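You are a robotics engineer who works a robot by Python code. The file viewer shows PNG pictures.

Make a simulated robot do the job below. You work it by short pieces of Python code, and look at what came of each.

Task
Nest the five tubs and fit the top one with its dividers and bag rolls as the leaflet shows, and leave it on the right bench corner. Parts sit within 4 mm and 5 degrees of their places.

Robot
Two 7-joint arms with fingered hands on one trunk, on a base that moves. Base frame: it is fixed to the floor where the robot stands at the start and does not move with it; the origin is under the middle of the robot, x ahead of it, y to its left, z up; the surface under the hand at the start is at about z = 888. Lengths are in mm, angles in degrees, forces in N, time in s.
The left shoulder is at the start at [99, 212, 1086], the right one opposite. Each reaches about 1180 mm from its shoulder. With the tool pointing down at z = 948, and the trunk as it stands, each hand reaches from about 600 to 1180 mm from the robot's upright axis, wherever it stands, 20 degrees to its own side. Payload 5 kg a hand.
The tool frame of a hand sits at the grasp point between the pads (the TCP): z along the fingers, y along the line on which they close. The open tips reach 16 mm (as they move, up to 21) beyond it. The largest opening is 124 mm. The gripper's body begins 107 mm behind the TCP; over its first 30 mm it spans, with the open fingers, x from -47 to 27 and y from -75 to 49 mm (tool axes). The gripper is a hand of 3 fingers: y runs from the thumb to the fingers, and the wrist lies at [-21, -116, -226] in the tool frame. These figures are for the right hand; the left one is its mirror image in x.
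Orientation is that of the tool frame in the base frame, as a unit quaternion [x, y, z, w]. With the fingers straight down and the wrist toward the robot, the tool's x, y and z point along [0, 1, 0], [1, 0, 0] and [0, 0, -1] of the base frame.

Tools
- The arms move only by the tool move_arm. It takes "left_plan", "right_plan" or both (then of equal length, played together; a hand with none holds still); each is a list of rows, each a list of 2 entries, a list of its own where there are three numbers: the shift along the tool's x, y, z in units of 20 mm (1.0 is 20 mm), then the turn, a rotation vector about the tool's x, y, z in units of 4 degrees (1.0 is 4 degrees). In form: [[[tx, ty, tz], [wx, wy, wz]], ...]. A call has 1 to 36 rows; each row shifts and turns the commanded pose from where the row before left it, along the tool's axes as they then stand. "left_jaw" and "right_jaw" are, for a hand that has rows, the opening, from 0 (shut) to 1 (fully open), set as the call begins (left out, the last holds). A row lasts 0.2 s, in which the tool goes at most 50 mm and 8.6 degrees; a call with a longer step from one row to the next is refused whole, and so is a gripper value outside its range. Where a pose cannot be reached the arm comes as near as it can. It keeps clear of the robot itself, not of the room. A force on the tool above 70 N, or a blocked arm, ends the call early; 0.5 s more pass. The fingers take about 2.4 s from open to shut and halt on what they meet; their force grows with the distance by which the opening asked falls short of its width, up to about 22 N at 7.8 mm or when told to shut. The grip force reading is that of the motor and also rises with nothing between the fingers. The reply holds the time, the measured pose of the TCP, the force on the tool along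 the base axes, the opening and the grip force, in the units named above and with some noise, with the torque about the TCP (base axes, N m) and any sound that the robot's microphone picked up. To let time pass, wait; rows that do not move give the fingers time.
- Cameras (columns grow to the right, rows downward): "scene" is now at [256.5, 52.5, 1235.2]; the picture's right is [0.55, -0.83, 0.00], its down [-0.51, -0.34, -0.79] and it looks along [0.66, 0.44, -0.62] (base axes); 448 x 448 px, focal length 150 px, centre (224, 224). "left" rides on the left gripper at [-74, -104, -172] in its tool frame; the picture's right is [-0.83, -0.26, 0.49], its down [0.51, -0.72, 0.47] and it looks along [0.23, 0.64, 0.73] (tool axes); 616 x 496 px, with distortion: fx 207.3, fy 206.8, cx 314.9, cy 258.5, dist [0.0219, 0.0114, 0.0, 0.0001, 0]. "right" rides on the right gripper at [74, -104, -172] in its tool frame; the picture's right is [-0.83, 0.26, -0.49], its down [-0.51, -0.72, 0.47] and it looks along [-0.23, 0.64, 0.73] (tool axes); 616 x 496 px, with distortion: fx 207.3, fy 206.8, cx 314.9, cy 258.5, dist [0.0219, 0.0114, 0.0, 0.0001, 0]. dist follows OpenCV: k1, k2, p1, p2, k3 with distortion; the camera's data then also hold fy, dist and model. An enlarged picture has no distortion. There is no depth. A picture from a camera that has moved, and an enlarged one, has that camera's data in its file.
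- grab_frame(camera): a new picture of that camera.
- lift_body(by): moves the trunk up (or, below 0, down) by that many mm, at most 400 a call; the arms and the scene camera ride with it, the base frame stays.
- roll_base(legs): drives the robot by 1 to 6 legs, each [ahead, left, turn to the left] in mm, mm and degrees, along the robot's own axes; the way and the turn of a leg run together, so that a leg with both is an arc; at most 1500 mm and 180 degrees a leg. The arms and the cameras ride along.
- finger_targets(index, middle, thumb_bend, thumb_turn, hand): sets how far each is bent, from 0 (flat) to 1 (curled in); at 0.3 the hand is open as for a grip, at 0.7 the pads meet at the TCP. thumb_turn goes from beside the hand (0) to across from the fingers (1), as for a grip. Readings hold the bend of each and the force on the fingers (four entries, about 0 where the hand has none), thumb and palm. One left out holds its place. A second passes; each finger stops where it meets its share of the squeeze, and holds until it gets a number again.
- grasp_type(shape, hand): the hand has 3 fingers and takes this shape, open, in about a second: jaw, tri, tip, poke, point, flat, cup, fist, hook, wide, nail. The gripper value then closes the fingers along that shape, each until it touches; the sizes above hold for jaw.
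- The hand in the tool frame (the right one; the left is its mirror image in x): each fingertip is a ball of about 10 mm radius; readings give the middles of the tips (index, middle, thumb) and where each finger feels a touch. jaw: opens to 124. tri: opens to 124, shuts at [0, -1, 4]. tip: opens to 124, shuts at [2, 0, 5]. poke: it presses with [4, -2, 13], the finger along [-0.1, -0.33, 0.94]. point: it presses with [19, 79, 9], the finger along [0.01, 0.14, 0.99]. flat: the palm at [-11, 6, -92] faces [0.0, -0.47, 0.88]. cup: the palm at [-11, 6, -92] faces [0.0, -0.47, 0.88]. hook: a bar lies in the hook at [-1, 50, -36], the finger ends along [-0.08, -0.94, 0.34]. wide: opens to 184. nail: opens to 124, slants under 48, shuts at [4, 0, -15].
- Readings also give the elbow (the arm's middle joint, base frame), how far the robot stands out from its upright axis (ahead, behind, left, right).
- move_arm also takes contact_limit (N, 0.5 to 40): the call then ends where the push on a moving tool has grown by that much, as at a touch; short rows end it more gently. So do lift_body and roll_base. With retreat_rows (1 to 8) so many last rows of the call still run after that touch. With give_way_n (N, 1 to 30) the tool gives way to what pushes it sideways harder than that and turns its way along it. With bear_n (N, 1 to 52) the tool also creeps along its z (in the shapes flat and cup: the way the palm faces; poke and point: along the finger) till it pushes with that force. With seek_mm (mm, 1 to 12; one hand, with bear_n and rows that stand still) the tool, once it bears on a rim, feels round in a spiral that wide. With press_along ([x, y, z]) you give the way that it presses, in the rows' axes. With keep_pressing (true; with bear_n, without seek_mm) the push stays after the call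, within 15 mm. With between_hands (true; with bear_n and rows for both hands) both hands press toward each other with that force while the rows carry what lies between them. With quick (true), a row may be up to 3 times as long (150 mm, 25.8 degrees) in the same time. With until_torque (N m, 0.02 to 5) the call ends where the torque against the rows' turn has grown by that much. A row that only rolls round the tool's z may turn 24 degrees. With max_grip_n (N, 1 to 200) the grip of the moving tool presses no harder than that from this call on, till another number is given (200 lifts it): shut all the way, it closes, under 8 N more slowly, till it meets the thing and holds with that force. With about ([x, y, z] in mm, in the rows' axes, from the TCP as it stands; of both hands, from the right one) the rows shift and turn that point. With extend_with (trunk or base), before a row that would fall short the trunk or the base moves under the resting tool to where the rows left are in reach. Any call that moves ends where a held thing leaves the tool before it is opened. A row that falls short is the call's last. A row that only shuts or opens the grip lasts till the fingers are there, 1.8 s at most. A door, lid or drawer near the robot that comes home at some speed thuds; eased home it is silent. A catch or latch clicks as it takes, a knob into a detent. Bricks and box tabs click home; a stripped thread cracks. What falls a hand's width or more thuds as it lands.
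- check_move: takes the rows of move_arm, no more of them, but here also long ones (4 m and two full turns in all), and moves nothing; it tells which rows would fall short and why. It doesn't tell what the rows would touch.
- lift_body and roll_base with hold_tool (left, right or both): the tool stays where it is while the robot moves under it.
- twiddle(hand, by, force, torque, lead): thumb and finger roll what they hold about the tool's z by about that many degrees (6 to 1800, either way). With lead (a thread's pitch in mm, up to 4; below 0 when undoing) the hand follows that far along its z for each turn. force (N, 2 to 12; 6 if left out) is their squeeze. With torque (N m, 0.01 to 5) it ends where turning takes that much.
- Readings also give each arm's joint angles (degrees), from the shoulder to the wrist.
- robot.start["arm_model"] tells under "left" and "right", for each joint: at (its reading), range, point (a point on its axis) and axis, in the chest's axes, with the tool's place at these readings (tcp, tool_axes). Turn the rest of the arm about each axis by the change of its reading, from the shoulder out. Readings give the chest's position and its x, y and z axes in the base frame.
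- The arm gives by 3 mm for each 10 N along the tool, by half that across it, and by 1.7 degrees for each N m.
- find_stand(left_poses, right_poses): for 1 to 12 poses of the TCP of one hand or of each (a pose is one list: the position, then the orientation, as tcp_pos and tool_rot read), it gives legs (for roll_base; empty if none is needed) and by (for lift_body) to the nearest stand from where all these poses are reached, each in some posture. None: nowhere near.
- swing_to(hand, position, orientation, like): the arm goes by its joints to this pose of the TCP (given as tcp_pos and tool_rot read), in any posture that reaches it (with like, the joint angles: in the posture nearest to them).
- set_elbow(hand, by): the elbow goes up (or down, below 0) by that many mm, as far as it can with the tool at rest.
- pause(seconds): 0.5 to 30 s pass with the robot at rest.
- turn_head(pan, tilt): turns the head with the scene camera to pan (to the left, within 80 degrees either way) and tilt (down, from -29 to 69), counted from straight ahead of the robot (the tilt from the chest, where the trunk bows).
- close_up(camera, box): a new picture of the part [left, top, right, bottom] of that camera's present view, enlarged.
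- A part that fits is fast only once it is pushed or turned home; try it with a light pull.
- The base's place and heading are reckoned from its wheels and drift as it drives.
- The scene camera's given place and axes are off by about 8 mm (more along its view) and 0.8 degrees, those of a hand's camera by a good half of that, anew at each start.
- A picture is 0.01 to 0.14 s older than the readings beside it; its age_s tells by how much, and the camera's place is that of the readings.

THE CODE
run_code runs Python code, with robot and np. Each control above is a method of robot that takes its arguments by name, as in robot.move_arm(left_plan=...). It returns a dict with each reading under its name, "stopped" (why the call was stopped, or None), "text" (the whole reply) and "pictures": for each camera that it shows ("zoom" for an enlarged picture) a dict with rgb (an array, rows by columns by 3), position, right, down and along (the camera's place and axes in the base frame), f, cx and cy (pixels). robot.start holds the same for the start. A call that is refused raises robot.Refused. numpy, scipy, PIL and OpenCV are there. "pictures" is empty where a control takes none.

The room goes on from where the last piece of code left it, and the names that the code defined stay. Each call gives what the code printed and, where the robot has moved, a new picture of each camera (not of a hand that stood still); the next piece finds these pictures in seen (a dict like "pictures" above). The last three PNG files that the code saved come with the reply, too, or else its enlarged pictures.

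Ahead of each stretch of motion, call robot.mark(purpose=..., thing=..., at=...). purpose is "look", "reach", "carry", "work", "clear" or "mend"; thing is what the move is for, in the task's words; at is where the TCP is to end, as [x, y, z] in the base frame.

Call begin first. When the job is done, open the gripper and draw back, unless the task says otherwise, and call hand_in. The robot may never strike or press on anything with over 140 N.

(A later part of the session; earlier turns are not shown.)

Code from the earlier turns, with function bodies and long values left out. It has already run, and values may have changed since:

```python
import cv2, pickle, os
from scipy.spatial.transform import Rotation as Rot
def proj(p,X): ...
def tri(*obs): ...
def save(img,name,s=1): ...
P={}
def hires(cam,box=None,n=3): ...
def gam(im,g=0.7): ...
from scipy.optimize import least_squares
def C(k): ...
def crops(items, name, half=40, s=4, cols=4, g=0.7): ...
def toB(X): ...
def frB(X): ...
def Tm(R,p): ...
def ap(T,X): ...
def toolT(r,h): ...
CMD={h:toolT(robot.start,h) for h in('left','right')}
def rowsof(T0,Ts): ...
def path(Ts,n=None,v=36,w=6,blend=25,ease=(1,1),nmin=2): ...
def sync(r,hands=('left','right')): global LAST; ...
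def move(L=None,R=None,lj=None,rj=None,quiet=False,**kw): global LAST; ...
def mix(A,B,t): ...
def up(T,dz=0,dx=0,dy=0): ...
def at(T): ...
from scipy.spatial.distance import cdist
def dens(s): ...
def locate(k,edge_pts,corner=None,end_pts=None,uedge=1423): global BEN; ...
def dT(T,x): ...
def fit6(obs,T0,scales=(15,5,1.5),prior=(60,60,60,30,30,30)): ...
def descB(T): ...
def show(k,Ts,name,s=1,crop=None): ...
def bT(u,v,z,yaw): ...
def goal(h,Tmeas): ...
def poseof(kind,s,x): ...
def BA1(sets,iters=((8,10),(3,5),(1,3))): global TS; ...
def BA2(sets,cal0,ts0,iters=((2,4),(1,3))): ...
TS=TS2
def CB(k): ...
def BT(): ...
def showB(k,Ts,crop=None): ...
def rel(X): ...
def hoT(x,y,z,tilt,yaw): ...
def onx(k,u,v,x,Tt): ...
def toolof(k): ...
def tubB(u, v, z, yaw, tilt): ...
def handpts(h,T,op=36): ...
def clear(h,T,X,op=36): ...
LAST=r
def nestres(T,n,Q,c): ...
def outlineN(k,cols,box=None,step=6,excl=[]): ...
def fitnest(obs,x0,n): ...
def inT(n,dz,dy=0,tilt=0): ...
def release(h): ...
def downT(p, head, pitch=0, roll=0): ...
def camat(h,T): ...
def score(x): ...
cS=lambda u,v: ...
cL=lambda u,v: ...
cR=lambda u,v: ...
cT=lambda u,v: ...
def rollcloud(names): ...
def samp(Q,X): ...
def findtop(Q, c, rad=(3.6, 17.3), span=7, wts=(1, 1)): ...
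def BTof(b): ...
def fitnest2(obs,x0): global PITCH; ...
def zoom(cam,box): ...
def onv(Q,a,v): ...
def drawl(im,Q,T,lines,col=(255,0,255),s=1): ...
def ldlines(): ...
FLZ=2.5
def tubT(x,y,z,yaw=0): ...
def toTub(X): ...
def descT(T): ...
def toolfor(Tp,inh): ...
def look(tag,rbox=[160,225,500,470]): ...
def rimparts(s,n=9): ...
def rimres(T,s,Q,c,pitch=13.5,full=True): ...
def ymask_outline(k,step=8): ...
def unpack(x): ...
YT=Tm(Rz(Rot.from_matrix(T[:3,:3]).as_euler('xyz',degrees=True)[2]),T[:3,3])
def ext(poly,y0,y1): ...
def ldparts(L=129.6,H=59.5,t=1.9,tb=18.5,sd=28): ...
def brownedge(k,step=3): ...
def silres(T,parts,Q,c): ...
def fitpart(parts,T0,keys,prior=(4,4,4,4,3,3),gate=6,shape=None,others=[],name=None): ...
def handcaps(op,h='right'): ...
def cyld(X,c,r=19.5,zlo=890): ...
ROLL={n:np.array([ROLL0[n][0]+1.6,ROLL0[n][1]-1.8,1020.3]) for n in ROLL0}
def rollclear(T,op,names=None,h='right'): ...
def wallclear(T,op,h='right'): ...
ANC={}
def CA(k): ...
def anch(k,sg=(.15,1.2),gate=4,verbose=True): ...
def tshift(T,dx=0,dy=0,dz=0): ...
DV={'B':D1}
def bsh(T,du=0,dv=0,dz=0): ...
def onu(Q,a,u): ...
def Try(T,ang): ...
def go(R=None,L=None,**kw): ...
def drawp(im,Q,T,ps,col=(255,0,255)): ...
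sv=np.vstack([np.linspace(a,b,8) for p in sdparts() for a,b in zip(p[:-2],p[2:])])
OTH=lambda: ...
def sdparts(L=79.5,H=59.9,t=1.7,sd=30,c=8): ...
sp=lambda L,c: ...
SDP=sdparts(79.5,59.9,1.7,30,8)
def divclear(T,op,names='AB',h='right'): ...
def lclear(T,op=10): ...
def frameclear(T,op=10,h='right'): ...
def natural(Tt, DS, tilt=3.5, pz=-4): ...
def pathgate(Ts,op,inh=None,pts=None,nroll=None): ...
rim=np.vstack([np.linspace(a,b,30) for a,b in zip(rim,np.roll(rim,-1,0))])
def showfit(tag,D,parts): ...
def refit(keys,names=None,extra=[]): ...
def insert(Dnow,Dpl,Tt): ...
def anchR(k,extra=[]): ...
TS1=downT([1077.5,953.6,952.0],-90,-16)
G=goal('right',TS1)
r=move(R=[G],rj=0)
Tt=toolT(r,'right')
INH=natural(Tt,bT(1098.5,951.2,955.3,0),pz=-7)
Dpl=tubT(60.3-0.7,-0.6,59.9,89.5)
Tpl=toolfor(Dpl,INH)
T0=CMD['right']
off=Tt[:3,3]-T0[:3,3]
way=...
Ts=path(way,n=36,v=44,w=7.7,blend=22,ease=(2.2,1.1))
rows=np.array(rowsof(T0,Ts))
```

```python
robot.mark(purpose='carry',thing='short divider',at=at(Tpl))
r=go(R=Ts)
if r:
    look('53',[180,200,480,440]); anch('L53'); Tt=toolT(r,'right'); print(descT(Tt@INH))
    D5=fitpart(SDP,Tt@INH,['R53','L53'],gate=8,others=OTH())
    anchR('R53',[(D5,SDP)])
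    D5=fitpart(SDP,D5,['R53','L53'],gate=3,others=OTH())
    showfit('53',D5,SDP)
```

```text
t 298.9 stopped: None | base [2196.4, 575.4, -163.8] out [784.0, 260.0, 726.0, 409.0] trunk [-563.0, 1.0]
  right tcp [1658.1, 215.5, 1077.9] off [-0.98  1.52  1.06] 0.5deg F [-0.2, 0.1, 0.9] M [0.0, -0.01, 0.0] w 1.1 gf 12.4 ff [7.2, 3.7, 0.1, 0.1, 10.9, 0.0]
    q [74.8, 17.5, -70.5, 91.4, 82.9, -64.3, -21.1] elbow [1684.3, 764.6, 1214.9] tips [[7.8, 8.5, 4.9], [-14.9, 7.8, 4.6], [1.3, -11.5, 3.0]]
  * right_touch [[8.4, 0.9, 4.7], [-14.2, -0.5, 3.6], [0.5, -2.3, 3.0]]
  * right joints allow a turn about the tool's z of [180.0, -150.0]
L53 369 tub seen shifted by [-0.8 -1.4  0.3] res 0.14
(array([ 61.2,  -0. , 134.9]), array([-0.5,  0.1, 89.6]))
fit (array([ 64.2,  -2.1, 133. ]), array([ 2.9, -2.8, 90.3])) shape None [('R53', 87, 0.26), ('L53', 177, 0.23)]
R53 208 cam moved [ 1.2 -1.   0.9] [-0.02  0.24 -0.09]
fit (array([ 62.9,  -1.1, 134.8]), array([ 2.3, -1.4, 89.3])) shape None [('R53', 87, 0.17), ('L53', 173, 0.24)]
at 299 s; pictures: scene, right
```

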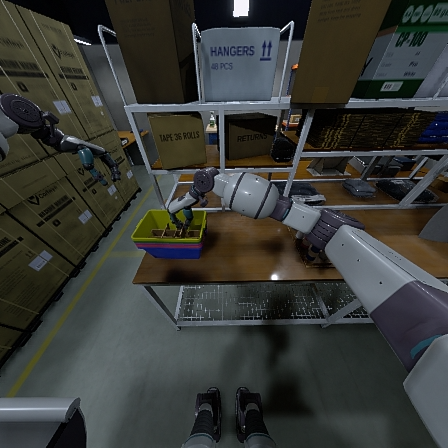

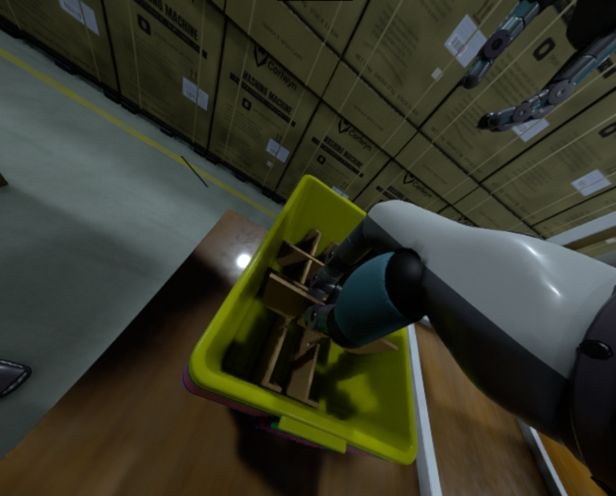

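```python
_save=save
def save(img,name,s=1):
    if isinstance(img,dict): img=img['rgb']
    s=min(s,1850/max(img.shape[:2])); _save(img,name,s)
showfit('53',D5,SDP)
```

```text
at 299 s; pictures: a.png
```

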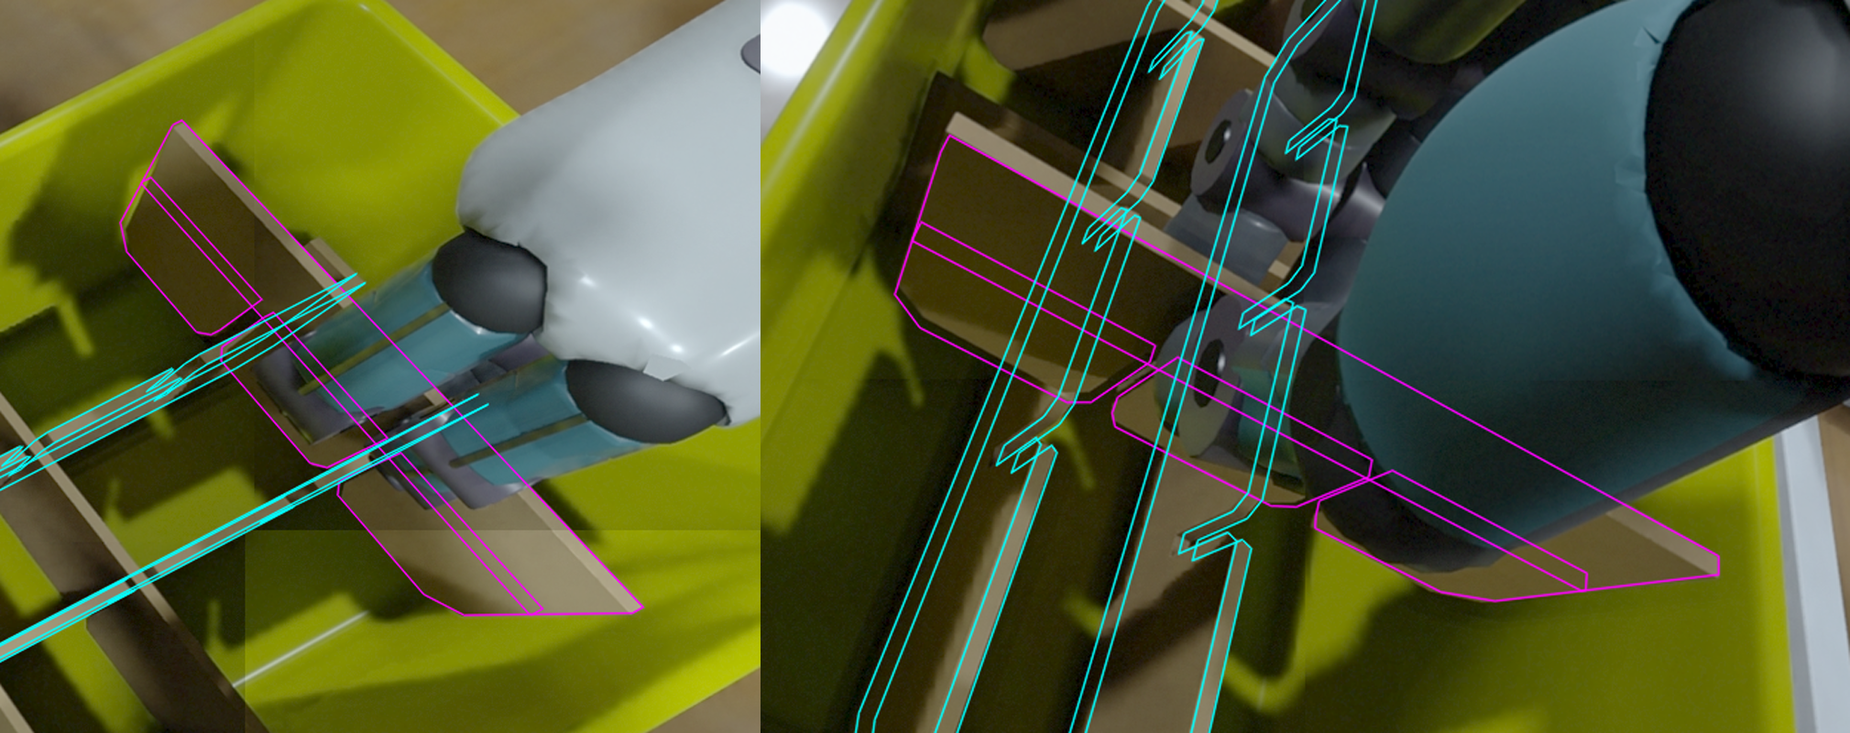

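```python
cor=np.array([[-79.5,1.7,0],[-79.5,-1.7,0],[79.5,1.7,0],[79.5,-1.7,0]])
it=[]
for k in('R53','L53'):
    uv=proj(CA(k),ap(Tt@INH,cor)); it+=[(k,*uv[:2].mean(0),'near'),(k,*uv[2:].mean(0),'far')]
    uv=proj(CA(k),ap(Tt@INH,[[-62.3,0,-59.9],[62.3,0,-59.9]])); it+=[(k,*uv[0],'nb'),(k,*uv[1],'fb')]
crops(it,'a.png',half=45,s=5,cols=4,g=0.5)
```

```text
at 299 s; pictures: a.png
```

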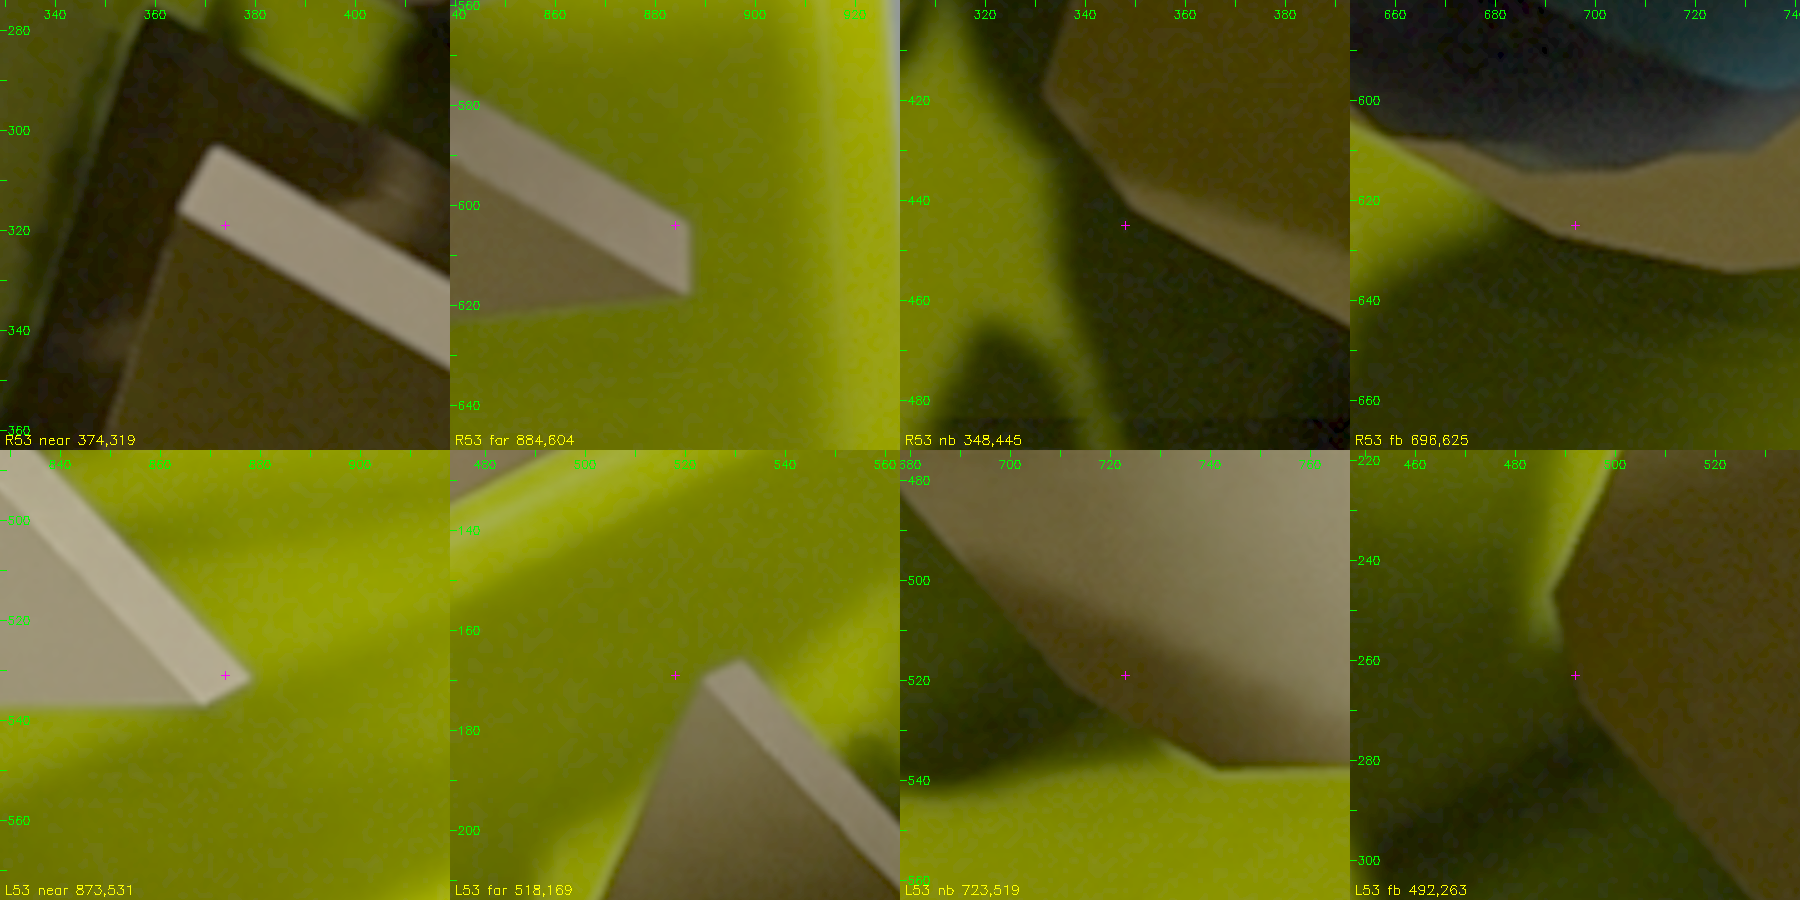

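```python
cs=[('R53',(372,303),(-79.5,1.7,0)),('R53',(364.5,316),(-79.5,-1.7,0)),('R53',(887,603),(79.5,1.7,0)),('R53',(887,618),(79.5,-1.7,0)),('R53',(332,418.5),(-70.3,-1.7,-51.9)),('R53',(349.5,442),(-62.3,-1.7,-59.9)),('R53',(692,627),(62.3,-1.7,-59.9)),('R53',(728,634.5),(70.3,-1.7,-51.9)),
('L53',(869,537),(-79.5,1.7,0)),('L53',(878.5,531.5),(-79.5,-1.7,0)),('L53',(523,170),(79.5,1.7,0)),('L53',(531.5,165.5),(79.5,-1.7,0)),('L53',(712,521),(-62.3,1.7,-59.9)),('L53',(741,537.5),(-70.3,1.7,-51.9)),('L53',(487,247),(70.3,1.7,-51.9)),('L53',(494,268),(62.3,1.7,-59.9))]
def pnp(cs,T0):
    mk=lambda x:T0@Tm(Rot.from_rotvec(np.radians(x[3:6])).as_matrix(),x[:3])
    f=lambda x:np.concatenate([proj(CA(k),ap(mk(x),[X]))[0]-uv for k,uv,X in cs])
    s=least_squares(f,np.zeros(6),loss='soft_l1'); print(descT(mk(s.x)),np.round(s.fun.reshape(-1,2),1).tolist()); return mk(s.x)
D5=pnp(cs,D5); pnp(cs[:8],D5); pnp(cs[8:],D5)
ANC.pop('R53'); D5b=pnp(cs,D5); pnp(cs[:8],D5)
```

```text
(array([ 62. ,  -1.3, 135.7]), array([ 1.7, -0.6, 88.4])) [[0.8, 4.3], [2.3, 2.4], [-1.4, 0.6], [-1.4, -1.9], [-0.6, -0.8], [-1.9, -0.9], [4.6, 1.0], [5.1, -0.1], [0.2, 1.9], [-0.9, 3.0], [0.8, -1.9], [-0.6, -0.7], [2.3, 4.2], [3.5, 3.5], [-1.0, -4.6], [-3.1, -3.5]]
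(array([ 61.9,  -1.8, 136. ]), array([ 1.6, -0.9, 88.1])) [[-0.1, 2.2], [1.3, 0.3], [-0.6, 0.4], [-0.6, -2.2], [-0.9, -2.0], [-2.1, -1.8], [5.2, 1.3], [5.7, 0.3]]
(array([ 65.3,  -1.4, 131.1]), array([ 2.4, -1.2, 89.1])) [[-0.2, -1.0], [-1.6, 0.0], [2.0, 0.3], [0.3, 1.6], [1.0, 1.6], [2.2, 0.6], [-1.5, -3.4], [-3.8, -2.6]]
(array([ 61.6,  -1.6, 135.3]), array([ 1.9, -0.3, 88.4])) [[-0.1, 2.9], [1.3, 1.1], [0.2, 2.2], [0.2, -0.2], [-1.5, -2.3], [-2.7, -2.3], [4.9, 1.2], [5.5, 0.4], [0.2, 3.0], [-0.8, 4.1], [-0.3, -0.1], [-1.8, 1.1], [2.4, 6.3], [3.6, 5.5], [-1.8, -2.4], [-3.9, -1.3]]
(array([ 60.8,  -1.5, 134.6]), array([ 1.5, -0.6, 88.2])) [[-0.1, 2.2], [1.3, 0.3], [-0.6, 0.4], [-0.6, -2.2], [-0.9, -2.0], [-2.1, -1.8], [5.2, 1.3], [5.7, 0.3]]
at 299 s; pictures: none, as the robot has not moved
```

```python
D5=mix(D5,D5b,0.4)
INH,Ts=insert(D5,Dpl,Tt)
r=go(R=Ts,contact_limit=2.5)
look('54',[180,200,480,440]); anch('L54'); Tt=toolT(r,'right'); print(descT(Tt@INH))
showfit('54',Tt@INH,SDP)
```

```text
stop above seat 18 {'i': 42.3, 'm': 66.4, 't': 26.6, 'e': 25.9, 'p': 56.4, 'w': 57.3, 'c': 93.8}
t 302.1 stopped: stopped in row 10 (right hand): the force on the tool changed by as much as was asked; the commanded pose now lies on the row's line, as far along as the tool got | base [2196.4, 575.4, -163.8] out [784.0, 260.0, 726.0, 399.0] trunk [-563.0, 1.0]
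  right tcp [1658.4, 212.4, 1020.5] off [-0.37  0.2   1.21] 0.1deg F [-0.4, -0.8, 0.8] M [0.04, 0.0, 0.0] w 1.6 gf 11.7 ff [7.1, 4.0, 0.0, 0.0, 11.6, 0.0]
    q [72.5, 16.4, -72.9, 88.2, 82.0, -62.8, -24.4] elbow [1692.1, 758.5, 1192.8] tips [[7.8, 8.5, 4.9], [-14.9, 7.8, 4.6], [0.2, -11.2, 3.4]]
  * right_touch [[8.4, 0.9, 4.2], [-15.4, -1.0, 3.8], [0.1, -3.4, 3.9]]
  * right joints allow a turn about the tool's z of [180.0, -150.0]
  * stopped in row 10 (right hand) the force on the tool changed by as much as was asked; the commanded pose now lies on the row's line, as far along as the tool got
L54 376 tub seen shifted by [-0.8 -1.4  0.5] res 0.14
(array([58.3, -0.9, 78. ]), array([ 0.3, -0. , 89.3]))
at 302 s; pictures: scene, right, a.png
```

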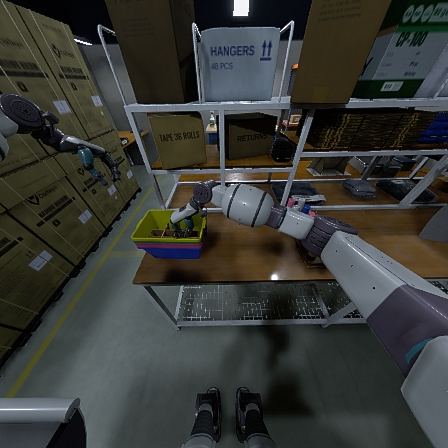

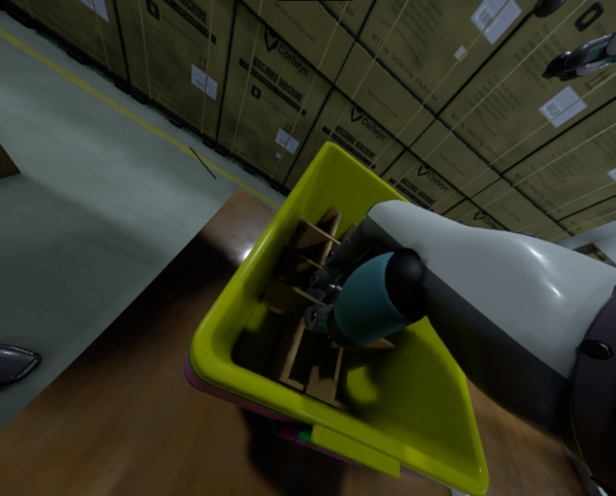

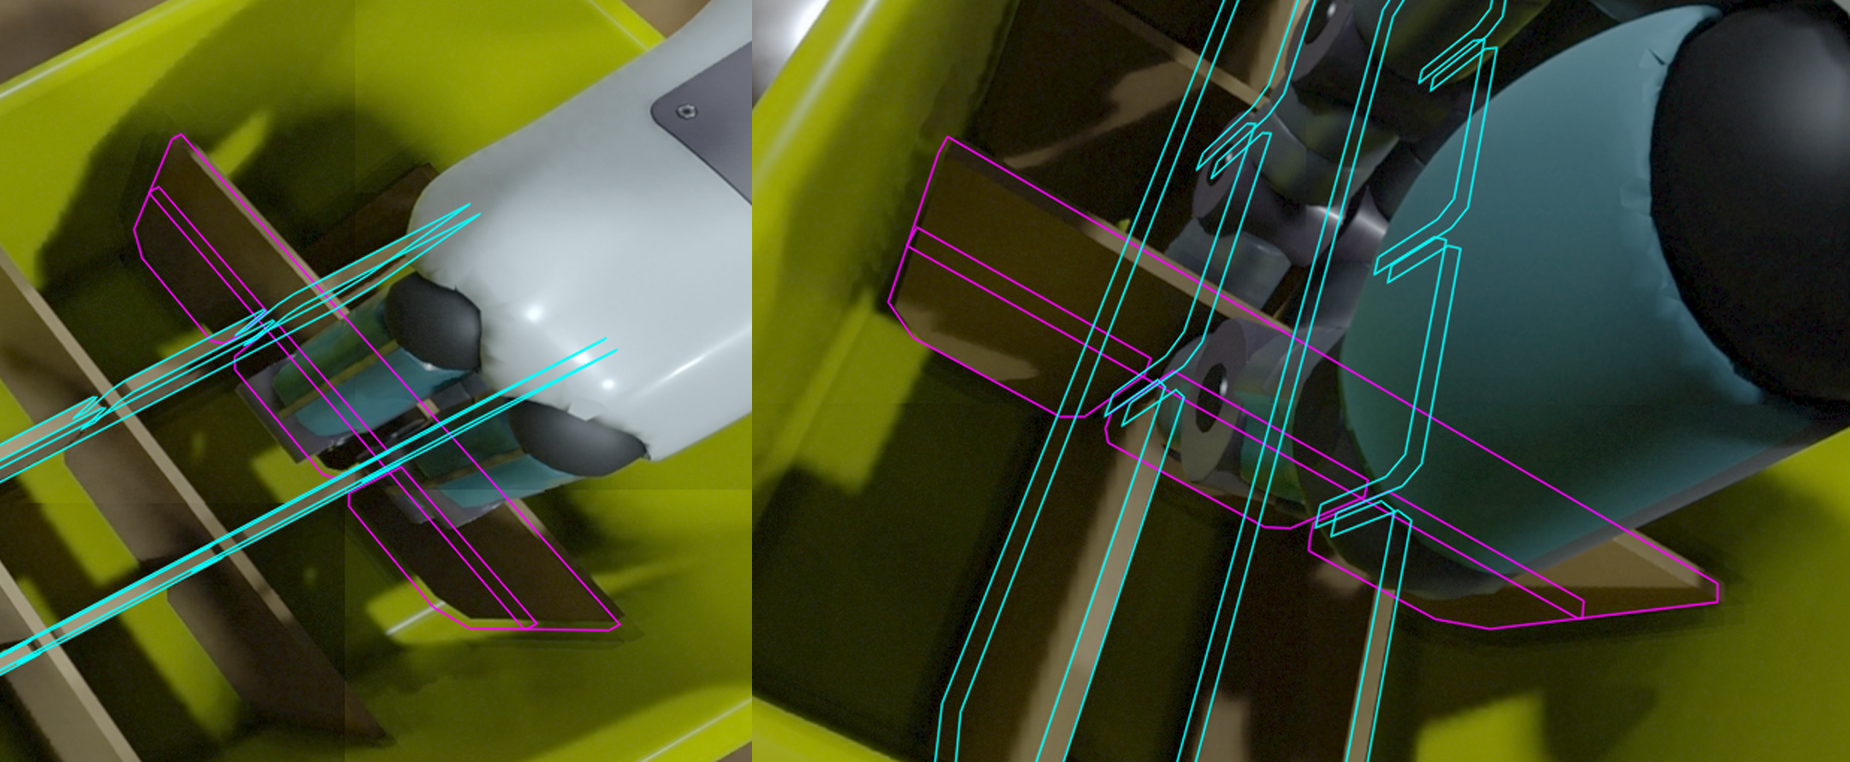

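```python
T0=CMD['right']
robot.mark(purpose='clear',thing='short divider',at=at(up(T0,110)))
r=move(R=[T0],rj=15/184)
look('55',[180,200,480,440]); anch('L55'); DV['S1']=Dpl; showfit('55',Dpl,SDP)
for n in ROLL: ROLL[n]=np.array([971.8+70.3*int(n[1]),853.9 if n[0]=='L' else 916.4,1020.3])
RH=126.0; DEP=9.5; AX=np.array([-3.6,-1.2])
def rollT(c,head,pitch=0,roll=0,dep=DEP):
    # tool pose for a roll whose top centre is c (bench); the roll's axis passes the tips' middle
    T=downT([0,0,0],head,pitch,roll); T[:3,3]=frB(np.array(c)-[0,0,dep+4.5])-T[:3,:3]@np.r_[AX,4.5]; return T
CELLS={(i,j):np.array([x,y]) for j,y in zip('bwp',(47.6,0,-47.6)) for i,x in enumerate((84.8,30.1,-30.1,-84.8))}
def celltop(k): return toB(tubT(*CELLS[k],RH)[:3,3])
def placeclear(T,op,done):
    d=wallclear(T,op); out=min(d.values())
    if done:
        p,rad,lab=handcaps(op); X=toB(ap(T,p)); out=min(out,(np.min([cyld(X,celltop(k)) for k in done],0)-rad).min())
    return out
ORDER=['L5','R4','L2','R1','R5','L3','L1','R0','L4','R3','R2','L0']; CORD=[(i,j) for j in 'bwp' for i in range(4)]
for s,(n,k) in enumerate(zip(ORDER,CORD)):
    rest=ORDER[s+1:]
    pk={h:min(min(rollclear(rollT(ROLL[n],h),48,rest).values()) if rest else 99,frameclear(rollT(ROLL[n],h),48)[0]) for h in range(-90,100,15)}
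    pl_={h:placeclear(rollT(celltop(k),h),43,CORD[:s]) for h in range(-90,181,10)}
    print(n,{h:round(v) for h,v in pk.items() if v>2}); print('   ',k,{h:round(float(v),1) for h,v in pl_.items() if v>0})
```

```text
t 303.4 stopped: None | base [2196.4, 575.4, -163.8] out [784.0, 260.0, 726.0, 399.0] trunk [-563.0, 1.0]
  right tcp [1658.8, 212.6, 1022.8] off [0.4 0.2 2.3] 0.0deg F [-0.3, -0.4, 2.2] M [0.03, 0.02, 0.0] w 17.2 gf 0.2 ff [0.1, 0.0, 0.0, 0.1, 1.8, 0.0]
    q [72.5, 16.4, -72.9, 88.2, 82.0, -62.8, -24.4] elbow [1692.1, 758.5, 1192.8] tips [[7.8, 17.0, 5.3], [-14.7, 16.5, 5.3], [0.1, -20.8, 4.2]]
  * left_mean force [0.0, 0.08, 0.09]
  * right_mean force [-0.05, -0.3, 0.84]
  * right_touch [None, None, [5.5, -26.1, 15.8]]
  * right joints allow a turn about the tool's z of [180.0, -150.0]
L55 376 tub seen shifted by [-0.7 -1.4  0.5] res 0.16
L5 {45: 6, 60: 6}
    (0, 'b') {70: 4.3, 80: 2.1, 90: 1.2, 100: 1.6, 110: 3.3, 120: 6.2, 130: 5.9, 140: 0.4}
R4 {-45: 7}
    (1, 'b') {130: 2.7, 140: 0.4}
L2 {45: 6, 60: 6}
    (2, 'b') {130: 5.9, 140: 0.4}
R1 {-45: 7}
    (3, 'b') {140: 0.4}
R5 {-90: 38, -75: 50, -60: 60, -45: 58, -30: 47, -15: 35, 0: 25, 15: 18, 30: 16, 45: 7, 60: 6, 75: 14, 90: 27}
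    (0, 'w') {90: 1.2, 100: 1.6, 110: 3.3, 120: 6.2, 130: 8.7, 140: 2.0}
L3 {-30: 6, 30: 5, 45: 16, 60: 6}
    (1, 'w') {130: 0.1, 140: 0.5}
L1 {-90: 16, -75: 20, -60: 16, -45: 7, 45: 6, 60: 19, 75: 27, 90: 38}
    (2, 'w') {130: 3.4, 140: 2.0}
R0 {-45: 10, -30: 21, -15: 30, 0: 32, 15: 22, 30: 12}
    (3, 'w') {140: 0.5}
L4 {-90: 29, -75: 20, -60: 16, -45: 10, -30: 6, -15: 10, 0: 21, 15: 35, 30: 48, 45: 57, 60: 67, 75: 57, 90: 45}
    (0, 'p') {90: 1.2, 100: 1.6, 110: 3.3, 120: 0.1}
R3 {-90: 38, -75: 29, -60: 18, -45: 7, 45: 6, 60: 19, 75: 29, 90: 38}
    (1, 'p') {}
R2 {-90: 87, -75: 116, -60: 112, -45: 100, -30: 88, -15: 79, 0: 74, 15: 68, 30: 62, 45: 64, 60: 71, 75: 83, 90: 97}
    (2, 'p') {}
L0 {-60: 8, -45: 12, -30: 4, 60: 7}
    (3, 'p') {}
at 303 s; pictures: scene, right, a.png
```

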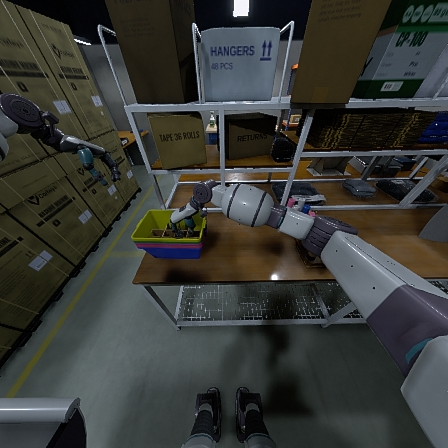

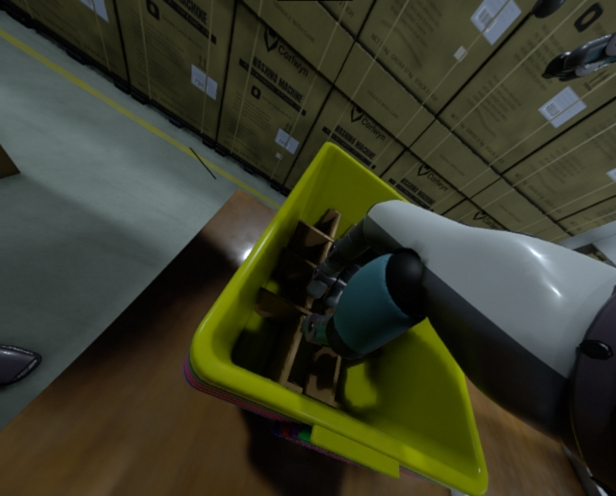

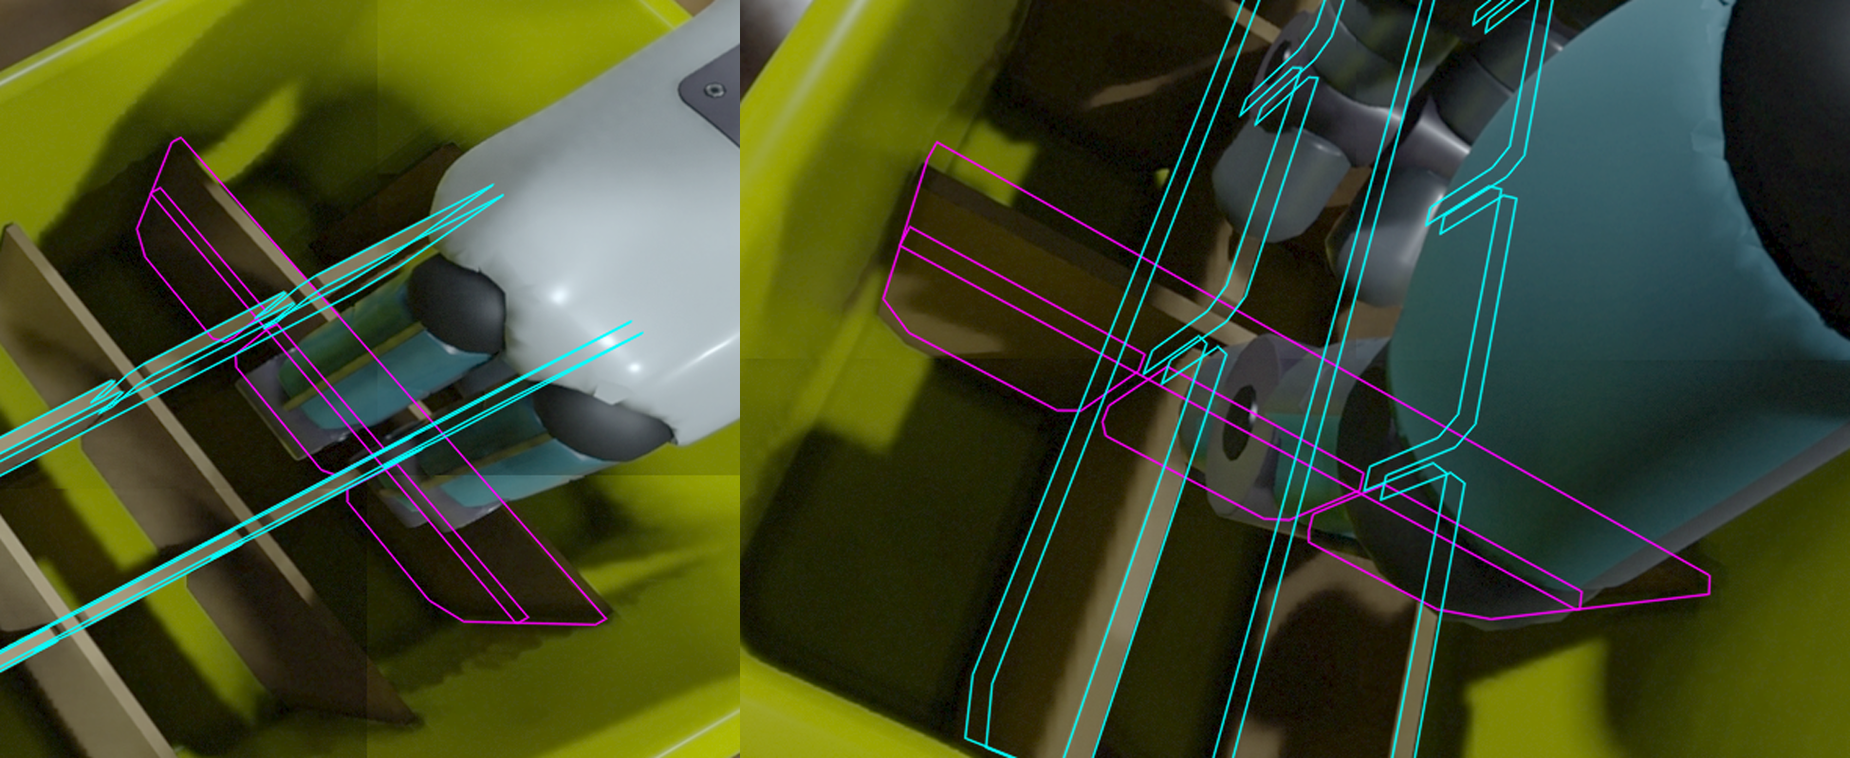

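```python
TL=toolT(LAST,'left')
raw={c:robot.grab_frame(camera=c)['pictures'][c] for c in('scene','left','right')}
uv=proj(raw['right'],ap(TL,[[0,60,-100],[0,-60,-100],[0,60,20],[0,-60,20]])); print(uv)
uv2=proj(raw['scene'],ap(TL,[[0,60,-100],[0,-60,-100],[0,60,20],[0,-60,20]])); print(uv2)
P['Lh']=hires('left',[250,190,370,370],2); P['Sh']=hires('scene',[70,135,130,195],1)
save(gam(P['Lh'],0.5),'a.png'); save(gam(P['Sh'],0.5),'b.png',2)
im=gam(P['R53'],0.5); print(im.shape)
P['Rh']=hires('right',[500,0,616,110],1); save(gam(P['Rh'],0.5),'c.png',1.5)
```

```text
[[ 822.55  -98.92]
 [ 843.5  -376.12]
 [ 560.06   93.98]
 [ 513.72  -12.79]]
[[104.64 152.11]
 [ 75.63 156.51]
 [122.19 180.4 ]
 [ 99.06 189.29]]
(982, 1221, 3)
at 303 s; pictures: a.png, b.png, c.png
```

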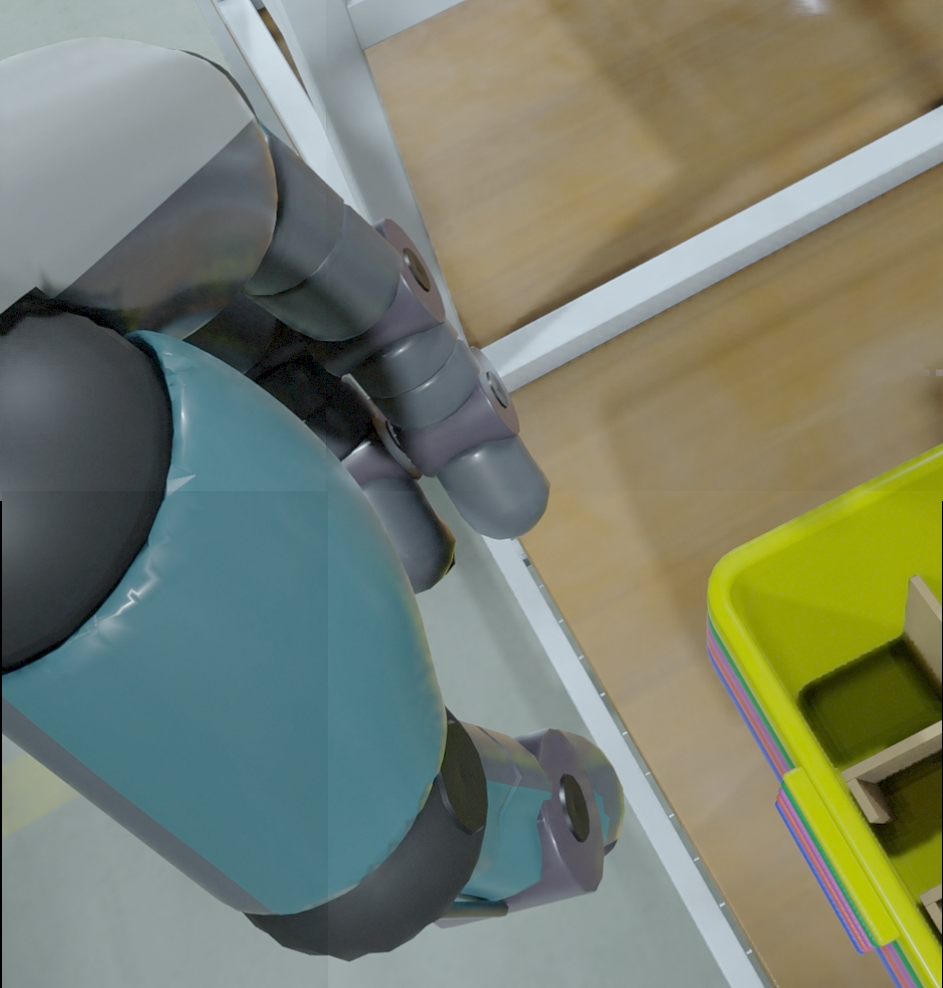

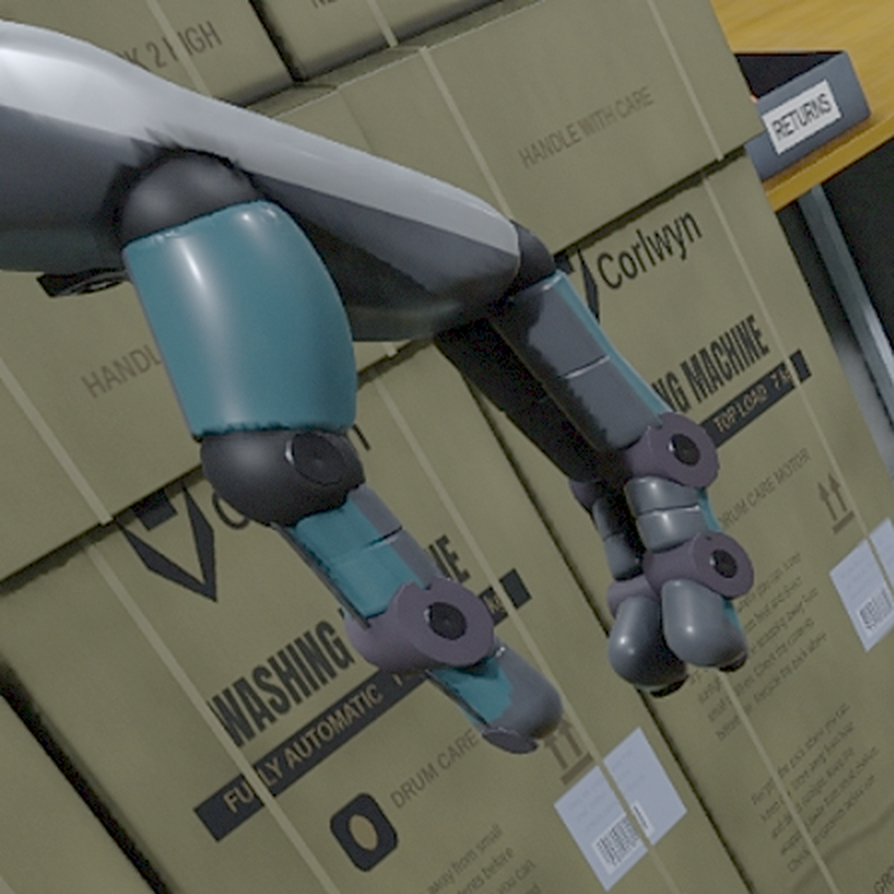

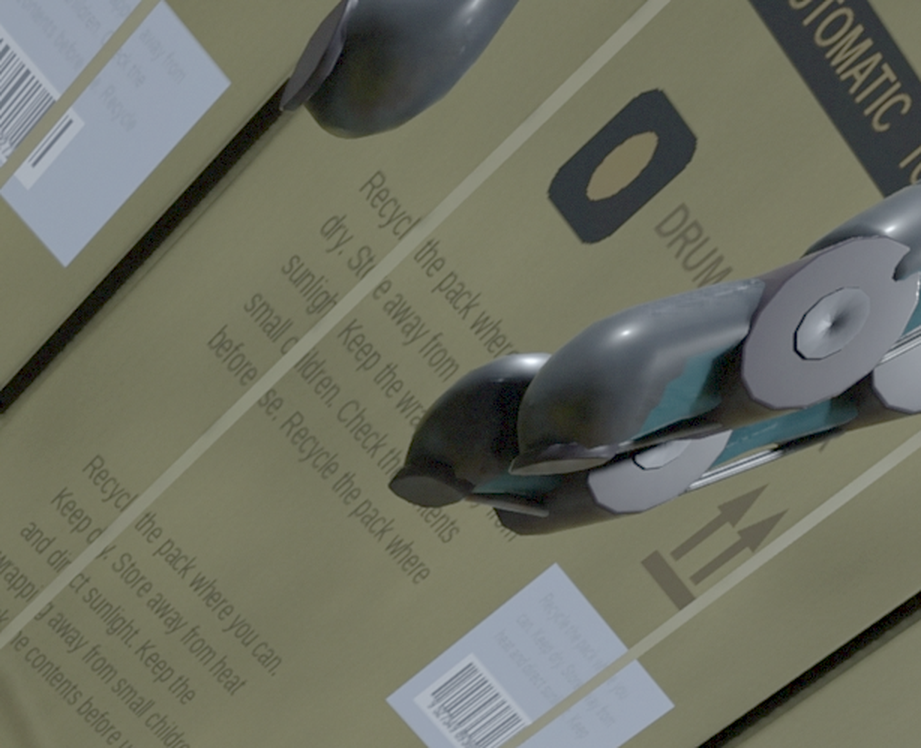

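```python
Ti=np.linalg.inv(TL)
for n,a,b in[('idx PIP',(417,270),(685,448)),('idx DIP',(497,388),(725,564)),('th IP',(573,808),(445,620)),('th MCP',(462,778),(318,459))]:
    X,e=tri((C('Lh'),*a),(C('Sh'),b[0]/2,b[1]/2)); print(n,np.round(ap(Ti,X),1),e)
print('mid DIP',np.round(onx('Lh',395,435,5.5,TL),1),np.round(onx('Rh',662/1.5,450/1.5,5.5,TL),1),'idx DIP',np.round(onx('Rh',835/1.5,322/1.5,-19.5,TL),1))
print('nails: thumb',np.round(onx('Rh',283/1.5,108/1.5,0,TL),1),'idx',np.round(onx('Rh',512/1.5,468/1.5,-8,TL),1),'mid',np.round(onx('Rh',390/1.5,488/1.5,15,TL),1))
p,rad,lab=handcaps(41); print(np.round(p[[8,17,35,44,62,71]],1))
```

```text
idx PIP [-21.8  47.7 -43.5] [0.0, 0.0]
idx DIP [-18.4  40.6 -12.5] [0.3, 0.3]
th IP [-11.1 -43.  -21.3] [0.2, 0.2]
th MCP [-15.8 -50.1 -63.2] [0.1, 0.1]
mid DIP [  5.5  44.8 -11.9] [ 5.5 49.  -8.8] idx DIP [-19.5  40.9 -14. ]
nails: thumb [  0.  -35.1  15.9] idx [-8.  31.3 15.2] mid [15.  27.4 16.1]
[[ 11.   48.9 -42. ]
 [  9.5  39.6 -12.3]
 [-16.   60.7 -38. ]
 [-16.   48.7  -5.5]
 [  0.  -45.9 -20. ]
 [  0.  -43.3 -58. ]]
at 303 s; pictures: none, as the robot has not moved
```

```python
from functools import lru_cache
def lin(t,xs,ys):
    ys=np.array(ys,float); i=0 if t<xs[1] else len(xs)-2
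    return ys[i]+(ys[i+1]-ys[i])*(t-xs[i])/(xs[i+1]-xs[i])
@lru_cache(None)
def handcaps(op,h='right'):
    t=10+op/2; s=1 if h=='right' else -1
    I_=lin(t,[7.7,21.6,30.3],[[23.5,-42,14.2,-12.3],[39,-42,29.7,-12.2],[47.7,-43.5,40.6,-12.8]])
    M_=lin(t,[9.3,19.9,30.2],[[44.3,-37.5,24.1,-5.3],[52.5,-38.8,36.4,-5.6],[60,-42,47,-8.5]])
    T_=lin(t+.5,[12.4,22.1,30.4],[[26,-20,39.8,-58],[36.1,-20.4,45,-60.5],[43,-21.3,50,-63]])
    A=np.array
    iP=A([10.5,*I_[:2]]); iD=A([8.5,*I_[2:]]); iT=A([8.2,t,5]); iM=A([13,33.6,-95])
    mP=A([-16,*M_[:2]]); mD=A([-15.7,*M_[2:]]); mT=A([-15.3,t,5]); mM=A([-16,41.6,-97])
    tT=A([0,-t-.5,4]); tI=A([0,-T_[0],T_[1]]); tM=A([0,-T_[2],T_[3]]); tB=A([0,-33,-123]); tE=(tM+tB)/2+[0,0,5]
    caps=[('i',iM,iP,13,12),('i',iP,iD,12,11),('i',iD,iT,11,10),('m',mM,mP,13,12),('m',mP,mD,12,11.5),('m',mD,mT,11.5,10),('t',tT,tI,10,12),('t',tI,tM,12,15.5),('e',tM,tE,16,22),('e',tE,tB,22,20),
      ('p',iM,A([8,-45,-140]),15,22),('p',mM,A([-16,-45,-140]),15,22),('w',A([-10,-50,-145]),A([-15,-75,-175]),34,42),('w',A([-21,-116,-226]),A([-21,-116,-226]),70,70),('c',A([77,-110,-181]),A([77,-110,-181]),30,30),('t',tT+[0,-4,8],tT+[0,-4.5,9],4,3.5)]
    pts=[];rad=[];lab=[]
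    for l,A_,B_,r0,r1 in caps:
        for f_ in np.linspace(0,1,7): pts.append((A_*(1-f_)+B_*f_)*[s,1,1]); rad.append(r0*(1-f_)+r1*f_); lab.append(l)
    return np.array(pts),np.array(rad),np.array(lab)
YTi=np.linalg.inv(YT)
def placeclear(T,op,done):
    p,rad,lab=handcaps(op); X=ap(YTi@T,p); H=TS[4]; z=np.clip(X[:,2],0,H)
    d=np.minimum((118.8+24.3*z/H-np.abs(X[:,0])),(69.1+24.2*z/H-np.abs(X[:,1])))*0.984
    d=np.where(X[:,2]>H,np.hypot(np.where(d>0,d,np.minimum(d+9,0)),X[:,2]-H),d)
    for k in done: d=np.minimum(d,cyld(X,np.r_[CELLS[k],RH+FLZ]))
    return float((d-rad).min())
def rollT(c,head,pitch=0,roll=0,dep=7.5):
    T=downT([0,0,0],head,pitch,roll); T[:3,3]=frB(np.array(c)-[0,0,dep])-T[:3,:3]@np.r_[AX,4.5]; return T
for dep in(7.5,10):
 for (pt,rl) in((0,0),(-8,0),(8,0)):
  print('dep',dep,'pitch',pt)
  for s,k in enumerate(CORD):
    best=max((placeclear(rollT(celltop(k),h,pt,rl,dep),41,CORD[:s]),h) for h in range(-90,181,2))
    print('  ',k,'%.1f@%d'%best,end='')
  print()
```

```text
dep 7.5 pitch 0
   (0, 'b') 13.3@124   (1, 'b') 7.3@136   (2, 'b') 9.5@132   (3, 'b') 6.2@140   (0, 'w') 12.6@122   (1, 'w') 6.2@134   (2, 'w') 8.3@130   (3, 'w') 4.8@136   (0, 'p') 8.9@106   (1, 'p') 0.5@124   (2, 'p') 2.4@120   (3, 'p') 2.2@60
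dep 7.5 pitch -8
   (0, 'b') 17.4@124   (1, 'b') 10.1@140   (2, 'b') 11.9@136   (3, 'b') 7.4@148   (0, 'w') 15.5@116   (1, 'w') 6.8@134   (2, 'w') 9.0@130   (3, 'w') 3.3@140   (0, 'p') 13.1@98   (1, 'p') -0.3@120   (2, 'p') 2.9@114   (3, 'p') 1.2@58
dep 7.5 pitch 8
   (0, 'b') 9.0@126   (1, 'b') 4.3@134   (2, 'b') 6.6@130   (3, 'b') 4.3@134   (0, 'w') 9.8@128   (1, 'w') 1.9@140   (2, 'w') 5.0@134   (3, 'w') 1.9@140   (0, 'p') 6.2@118   (1, 'p') 1.7@128   (2, 'p') 3.1@124   (3, 'p') 1.7@128
dep 10 pitch 0
   (0, 'b') 12.1@126   (1, 'b') 7.0@136   (2, 'b') 9.0@132   (3, 'b') 5.2@140   (0, 'w') 12.1@124   (1, 'w') 5.1@134   (2, 'w') 7.8@130   (3, 'w') 4.1@136   (0, 'p') 8.0@108   (1, 'p') -0.1@124   (2, 'p') 1.8@120   (3, 'p') 1.4@60
dep 10 pitch -8
   (0, 'b') 16.7@124   (1, 'b') 9.4@140   (2, 'b') 11.2@134   (3, 'b') 6.5@148   (0, 'w') 15.2@118   (1, 'w') 6.6@134   (2, 'w') 8.9@130   (3, 'w') 2.4@140   (0, 'p') 12.2@98   (1, 'p') -0.8@120   (2, 'p') 2.0@114   (3, 'p') 0.3@58
dep 10 pitch 8
   (0, 'b') 8.3@126   (1, 'b') 4.0@132   (2, 'b') 5.8@130   (3, 'b') 4.0@132   (0, 'w') 9.4@128   (1, 'w') 0.7@58   (2, 'w') 3.6@136   (3, 'w') 0.7@58   (0, 'p') 5.5@118   (1, 'p') 0.7@58   (2, 'p') 2.5@124   (3, 'p') 0.7@58
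at 303 s; pictures: none, as the robot has not moved
```

```python
DEPB=8.5
def bestpick(n,rest,hs=range(-70,91,3),op=50,pref=50,pt=0,rl=0):
    sc={h:min(min(rollclear(rollT(ROLL[n],h,pt,rl,DEPB),op,rest).values()) if rest else 99,frameclear(rollT(ROLL[n],h,pt,rl,DEPB),op)[0]-4,frameclear(up(rollT(ROLL[n],h,pt,rl,DEPB),45),op)[0]-4) for h in hs}
    h=max(sc,key=lambda h:min(sc[h],9)-abs(h-pref)*0.02); print(n,'heading',h,'clear',sc[h]); return h
for s,n in enumerate(ORDER): bestpick(n,ORDER[s+1:])
LEFTR=list(ORDER); DONE=[]
def gate(Ts,op,inh=None,skip=None):
    names=[n for n in LEFTR if n!=skip]
    near=[T for T in Ts if np.linalg.norm(T[:2,3]-YT[:2,3])<330]
    out=dict(tub=round(min([placeclear(T,op,DONE) for T in near]+[99]),1),roll=min(min(rollclear(T,op,names).values()) for T in Ts) if names else 99,frame=min(frameclear(T,op)[0] for T in Ts),left=min(lclear(T,op) for T in Ts))
    if inh is not None:
        ax=np.array([[0,0,z] for z in np.linspace(0,-RH,14)]); circ=np.array([[19.5*np.cos(t),19.5*np.sin(t),z] for t in np.linspace(0,6.28,12) for z in np.linspace(0,-RH,8)])
        Td=[mix(A,B,t) for A,B in zip(Ts[:-1],Ts[1:]) for t in(0,.5)]+[Ts[-1]]
        out['p-roll']=round(min(float(cyld(toB(ap(T@inh,circ)),ROLL[n]).min()) for T in Td for n in names),1) if names else 99
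        out['p-rim']=round(min(float(cdist(ap(T@inh,circ),rim).min()) for T in Td),1)
        if DONE: out['p-done']=round(min(float(cyld(ap(YTi@T@inh,circ),np.r_[CELLS[k],RH+FLZ]).min()) for T in Td for k in DONE),1)
    print(len(Ts),out); return out
n='L5'; TG=rollT(ROLL[n],bestpick(n,LEFTR[1:]),dep=DEPB)
sync(LAST,('right',)); T0=CMD['right']
way=[T0,up(T0,115),bsh(mix(T0,TG,0.45),0,0,130),up(TG,95),up(TG,36)]
Ts=path(way,v=44,w=7.6,blend=45,ease=(1.2,1.2)); g=gate(Ts,16)
robot.mark(purpose='reach',thing='blue bag roll',at=at(TG))
r=go(R=Ts,rj=None)
P['R56']=hires('right',[200,200,440,420],2); P['L56']=hires('left',[345,220,605,425],2); anch('L56'); refit(['L56'])
im=gam(P['R56'],0.5).copy(); Q=CA('R56'); cv2.drawMarker(im,tuple(np.round(proj(Q,frB(ROLL[n]))[0]).astype(int)),(0,255,0),0,12,1); save(im,'a.png'); save(gam(P['L56'],0.6),'b.png')
```

```text
L5 heading 50 clear 11.5
R4 heading -46 clear 9.0
L2 heading 50 clear 11.5
R1 heading -46 clear 9.0
R5 heading 50 clear 9.8
L3 heading 50 clear 14.4
L1 heading 50 clear 11.5
R0 heading 35 clear 9.7
L4 heading 50 clear 61.6
R3 heading 50 clear 11.5
R2 heading 50 clear 68.7
L0 heading 68 clear 8.7
L5 heading 50 clear 11.5
22 {'tub': 25.8, 'roll': 15.7, 'frame': 246.7, 'left': 226}
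t 308.7 stopped: None | base [2196.4, 575.4, -163.8] out [784.0, 260.0, 726.0, 762.0] trunk [-563.0, 1.0]
  right tcp [1550.8, 820.7, 1051.7] off [-4.6   0.84 -0.6 ] 0.4deg F [0.5, -0.3, 0.1] M [-0.02, 0.01, -0.02] w 14.7 gf 0.1 ff [0.1, 0.0, 0.1, 0.0, 0.1, 0.0]
    q [56.4, 82.2, -58.4, 109.8, 100.7, -50.7, -31.7] elbow [1925.3, 1204.7, 1330.1] tips [[7.8, 17.0, 5.3], [-14.7, 16.5, 5.3], [0.5, -18.1, 3.5]]
  * right joints allow a turn about the tool's z of [170.0, -160.0]
L56 411 tub seen shifted by [-0.7 -1.5  0.5] res 0.14
fit (array([-0.3, 24.3, 59.3]), array([ -0.1,  -0.5, 179.4])) shape None [('L56', 149, 0.23)]
fit (array([  0.2, -24.1,  59.6]), array([ -0.5,  -0.2, 179.5])) shape None [('L56', 155, 0.24)]
fit (array([-0.1, -0.8, 59.6]), array([  0.9,  -0.2, -89.7])) shape None [('L56', 164, 0.23)]
fit (array([-59.1,   1. ,  59.5]), array([-0.3,  0.2, 90.8])) shape None [('L56', 116, 0.3)]
fit (array([59.3, -0.3, 59.9]), array([ 0.9, -0.1, 89.3])) shape None [('L56', 45, 0.39)]
at 309 s; pictures: scene, right, a.png, b.png
```

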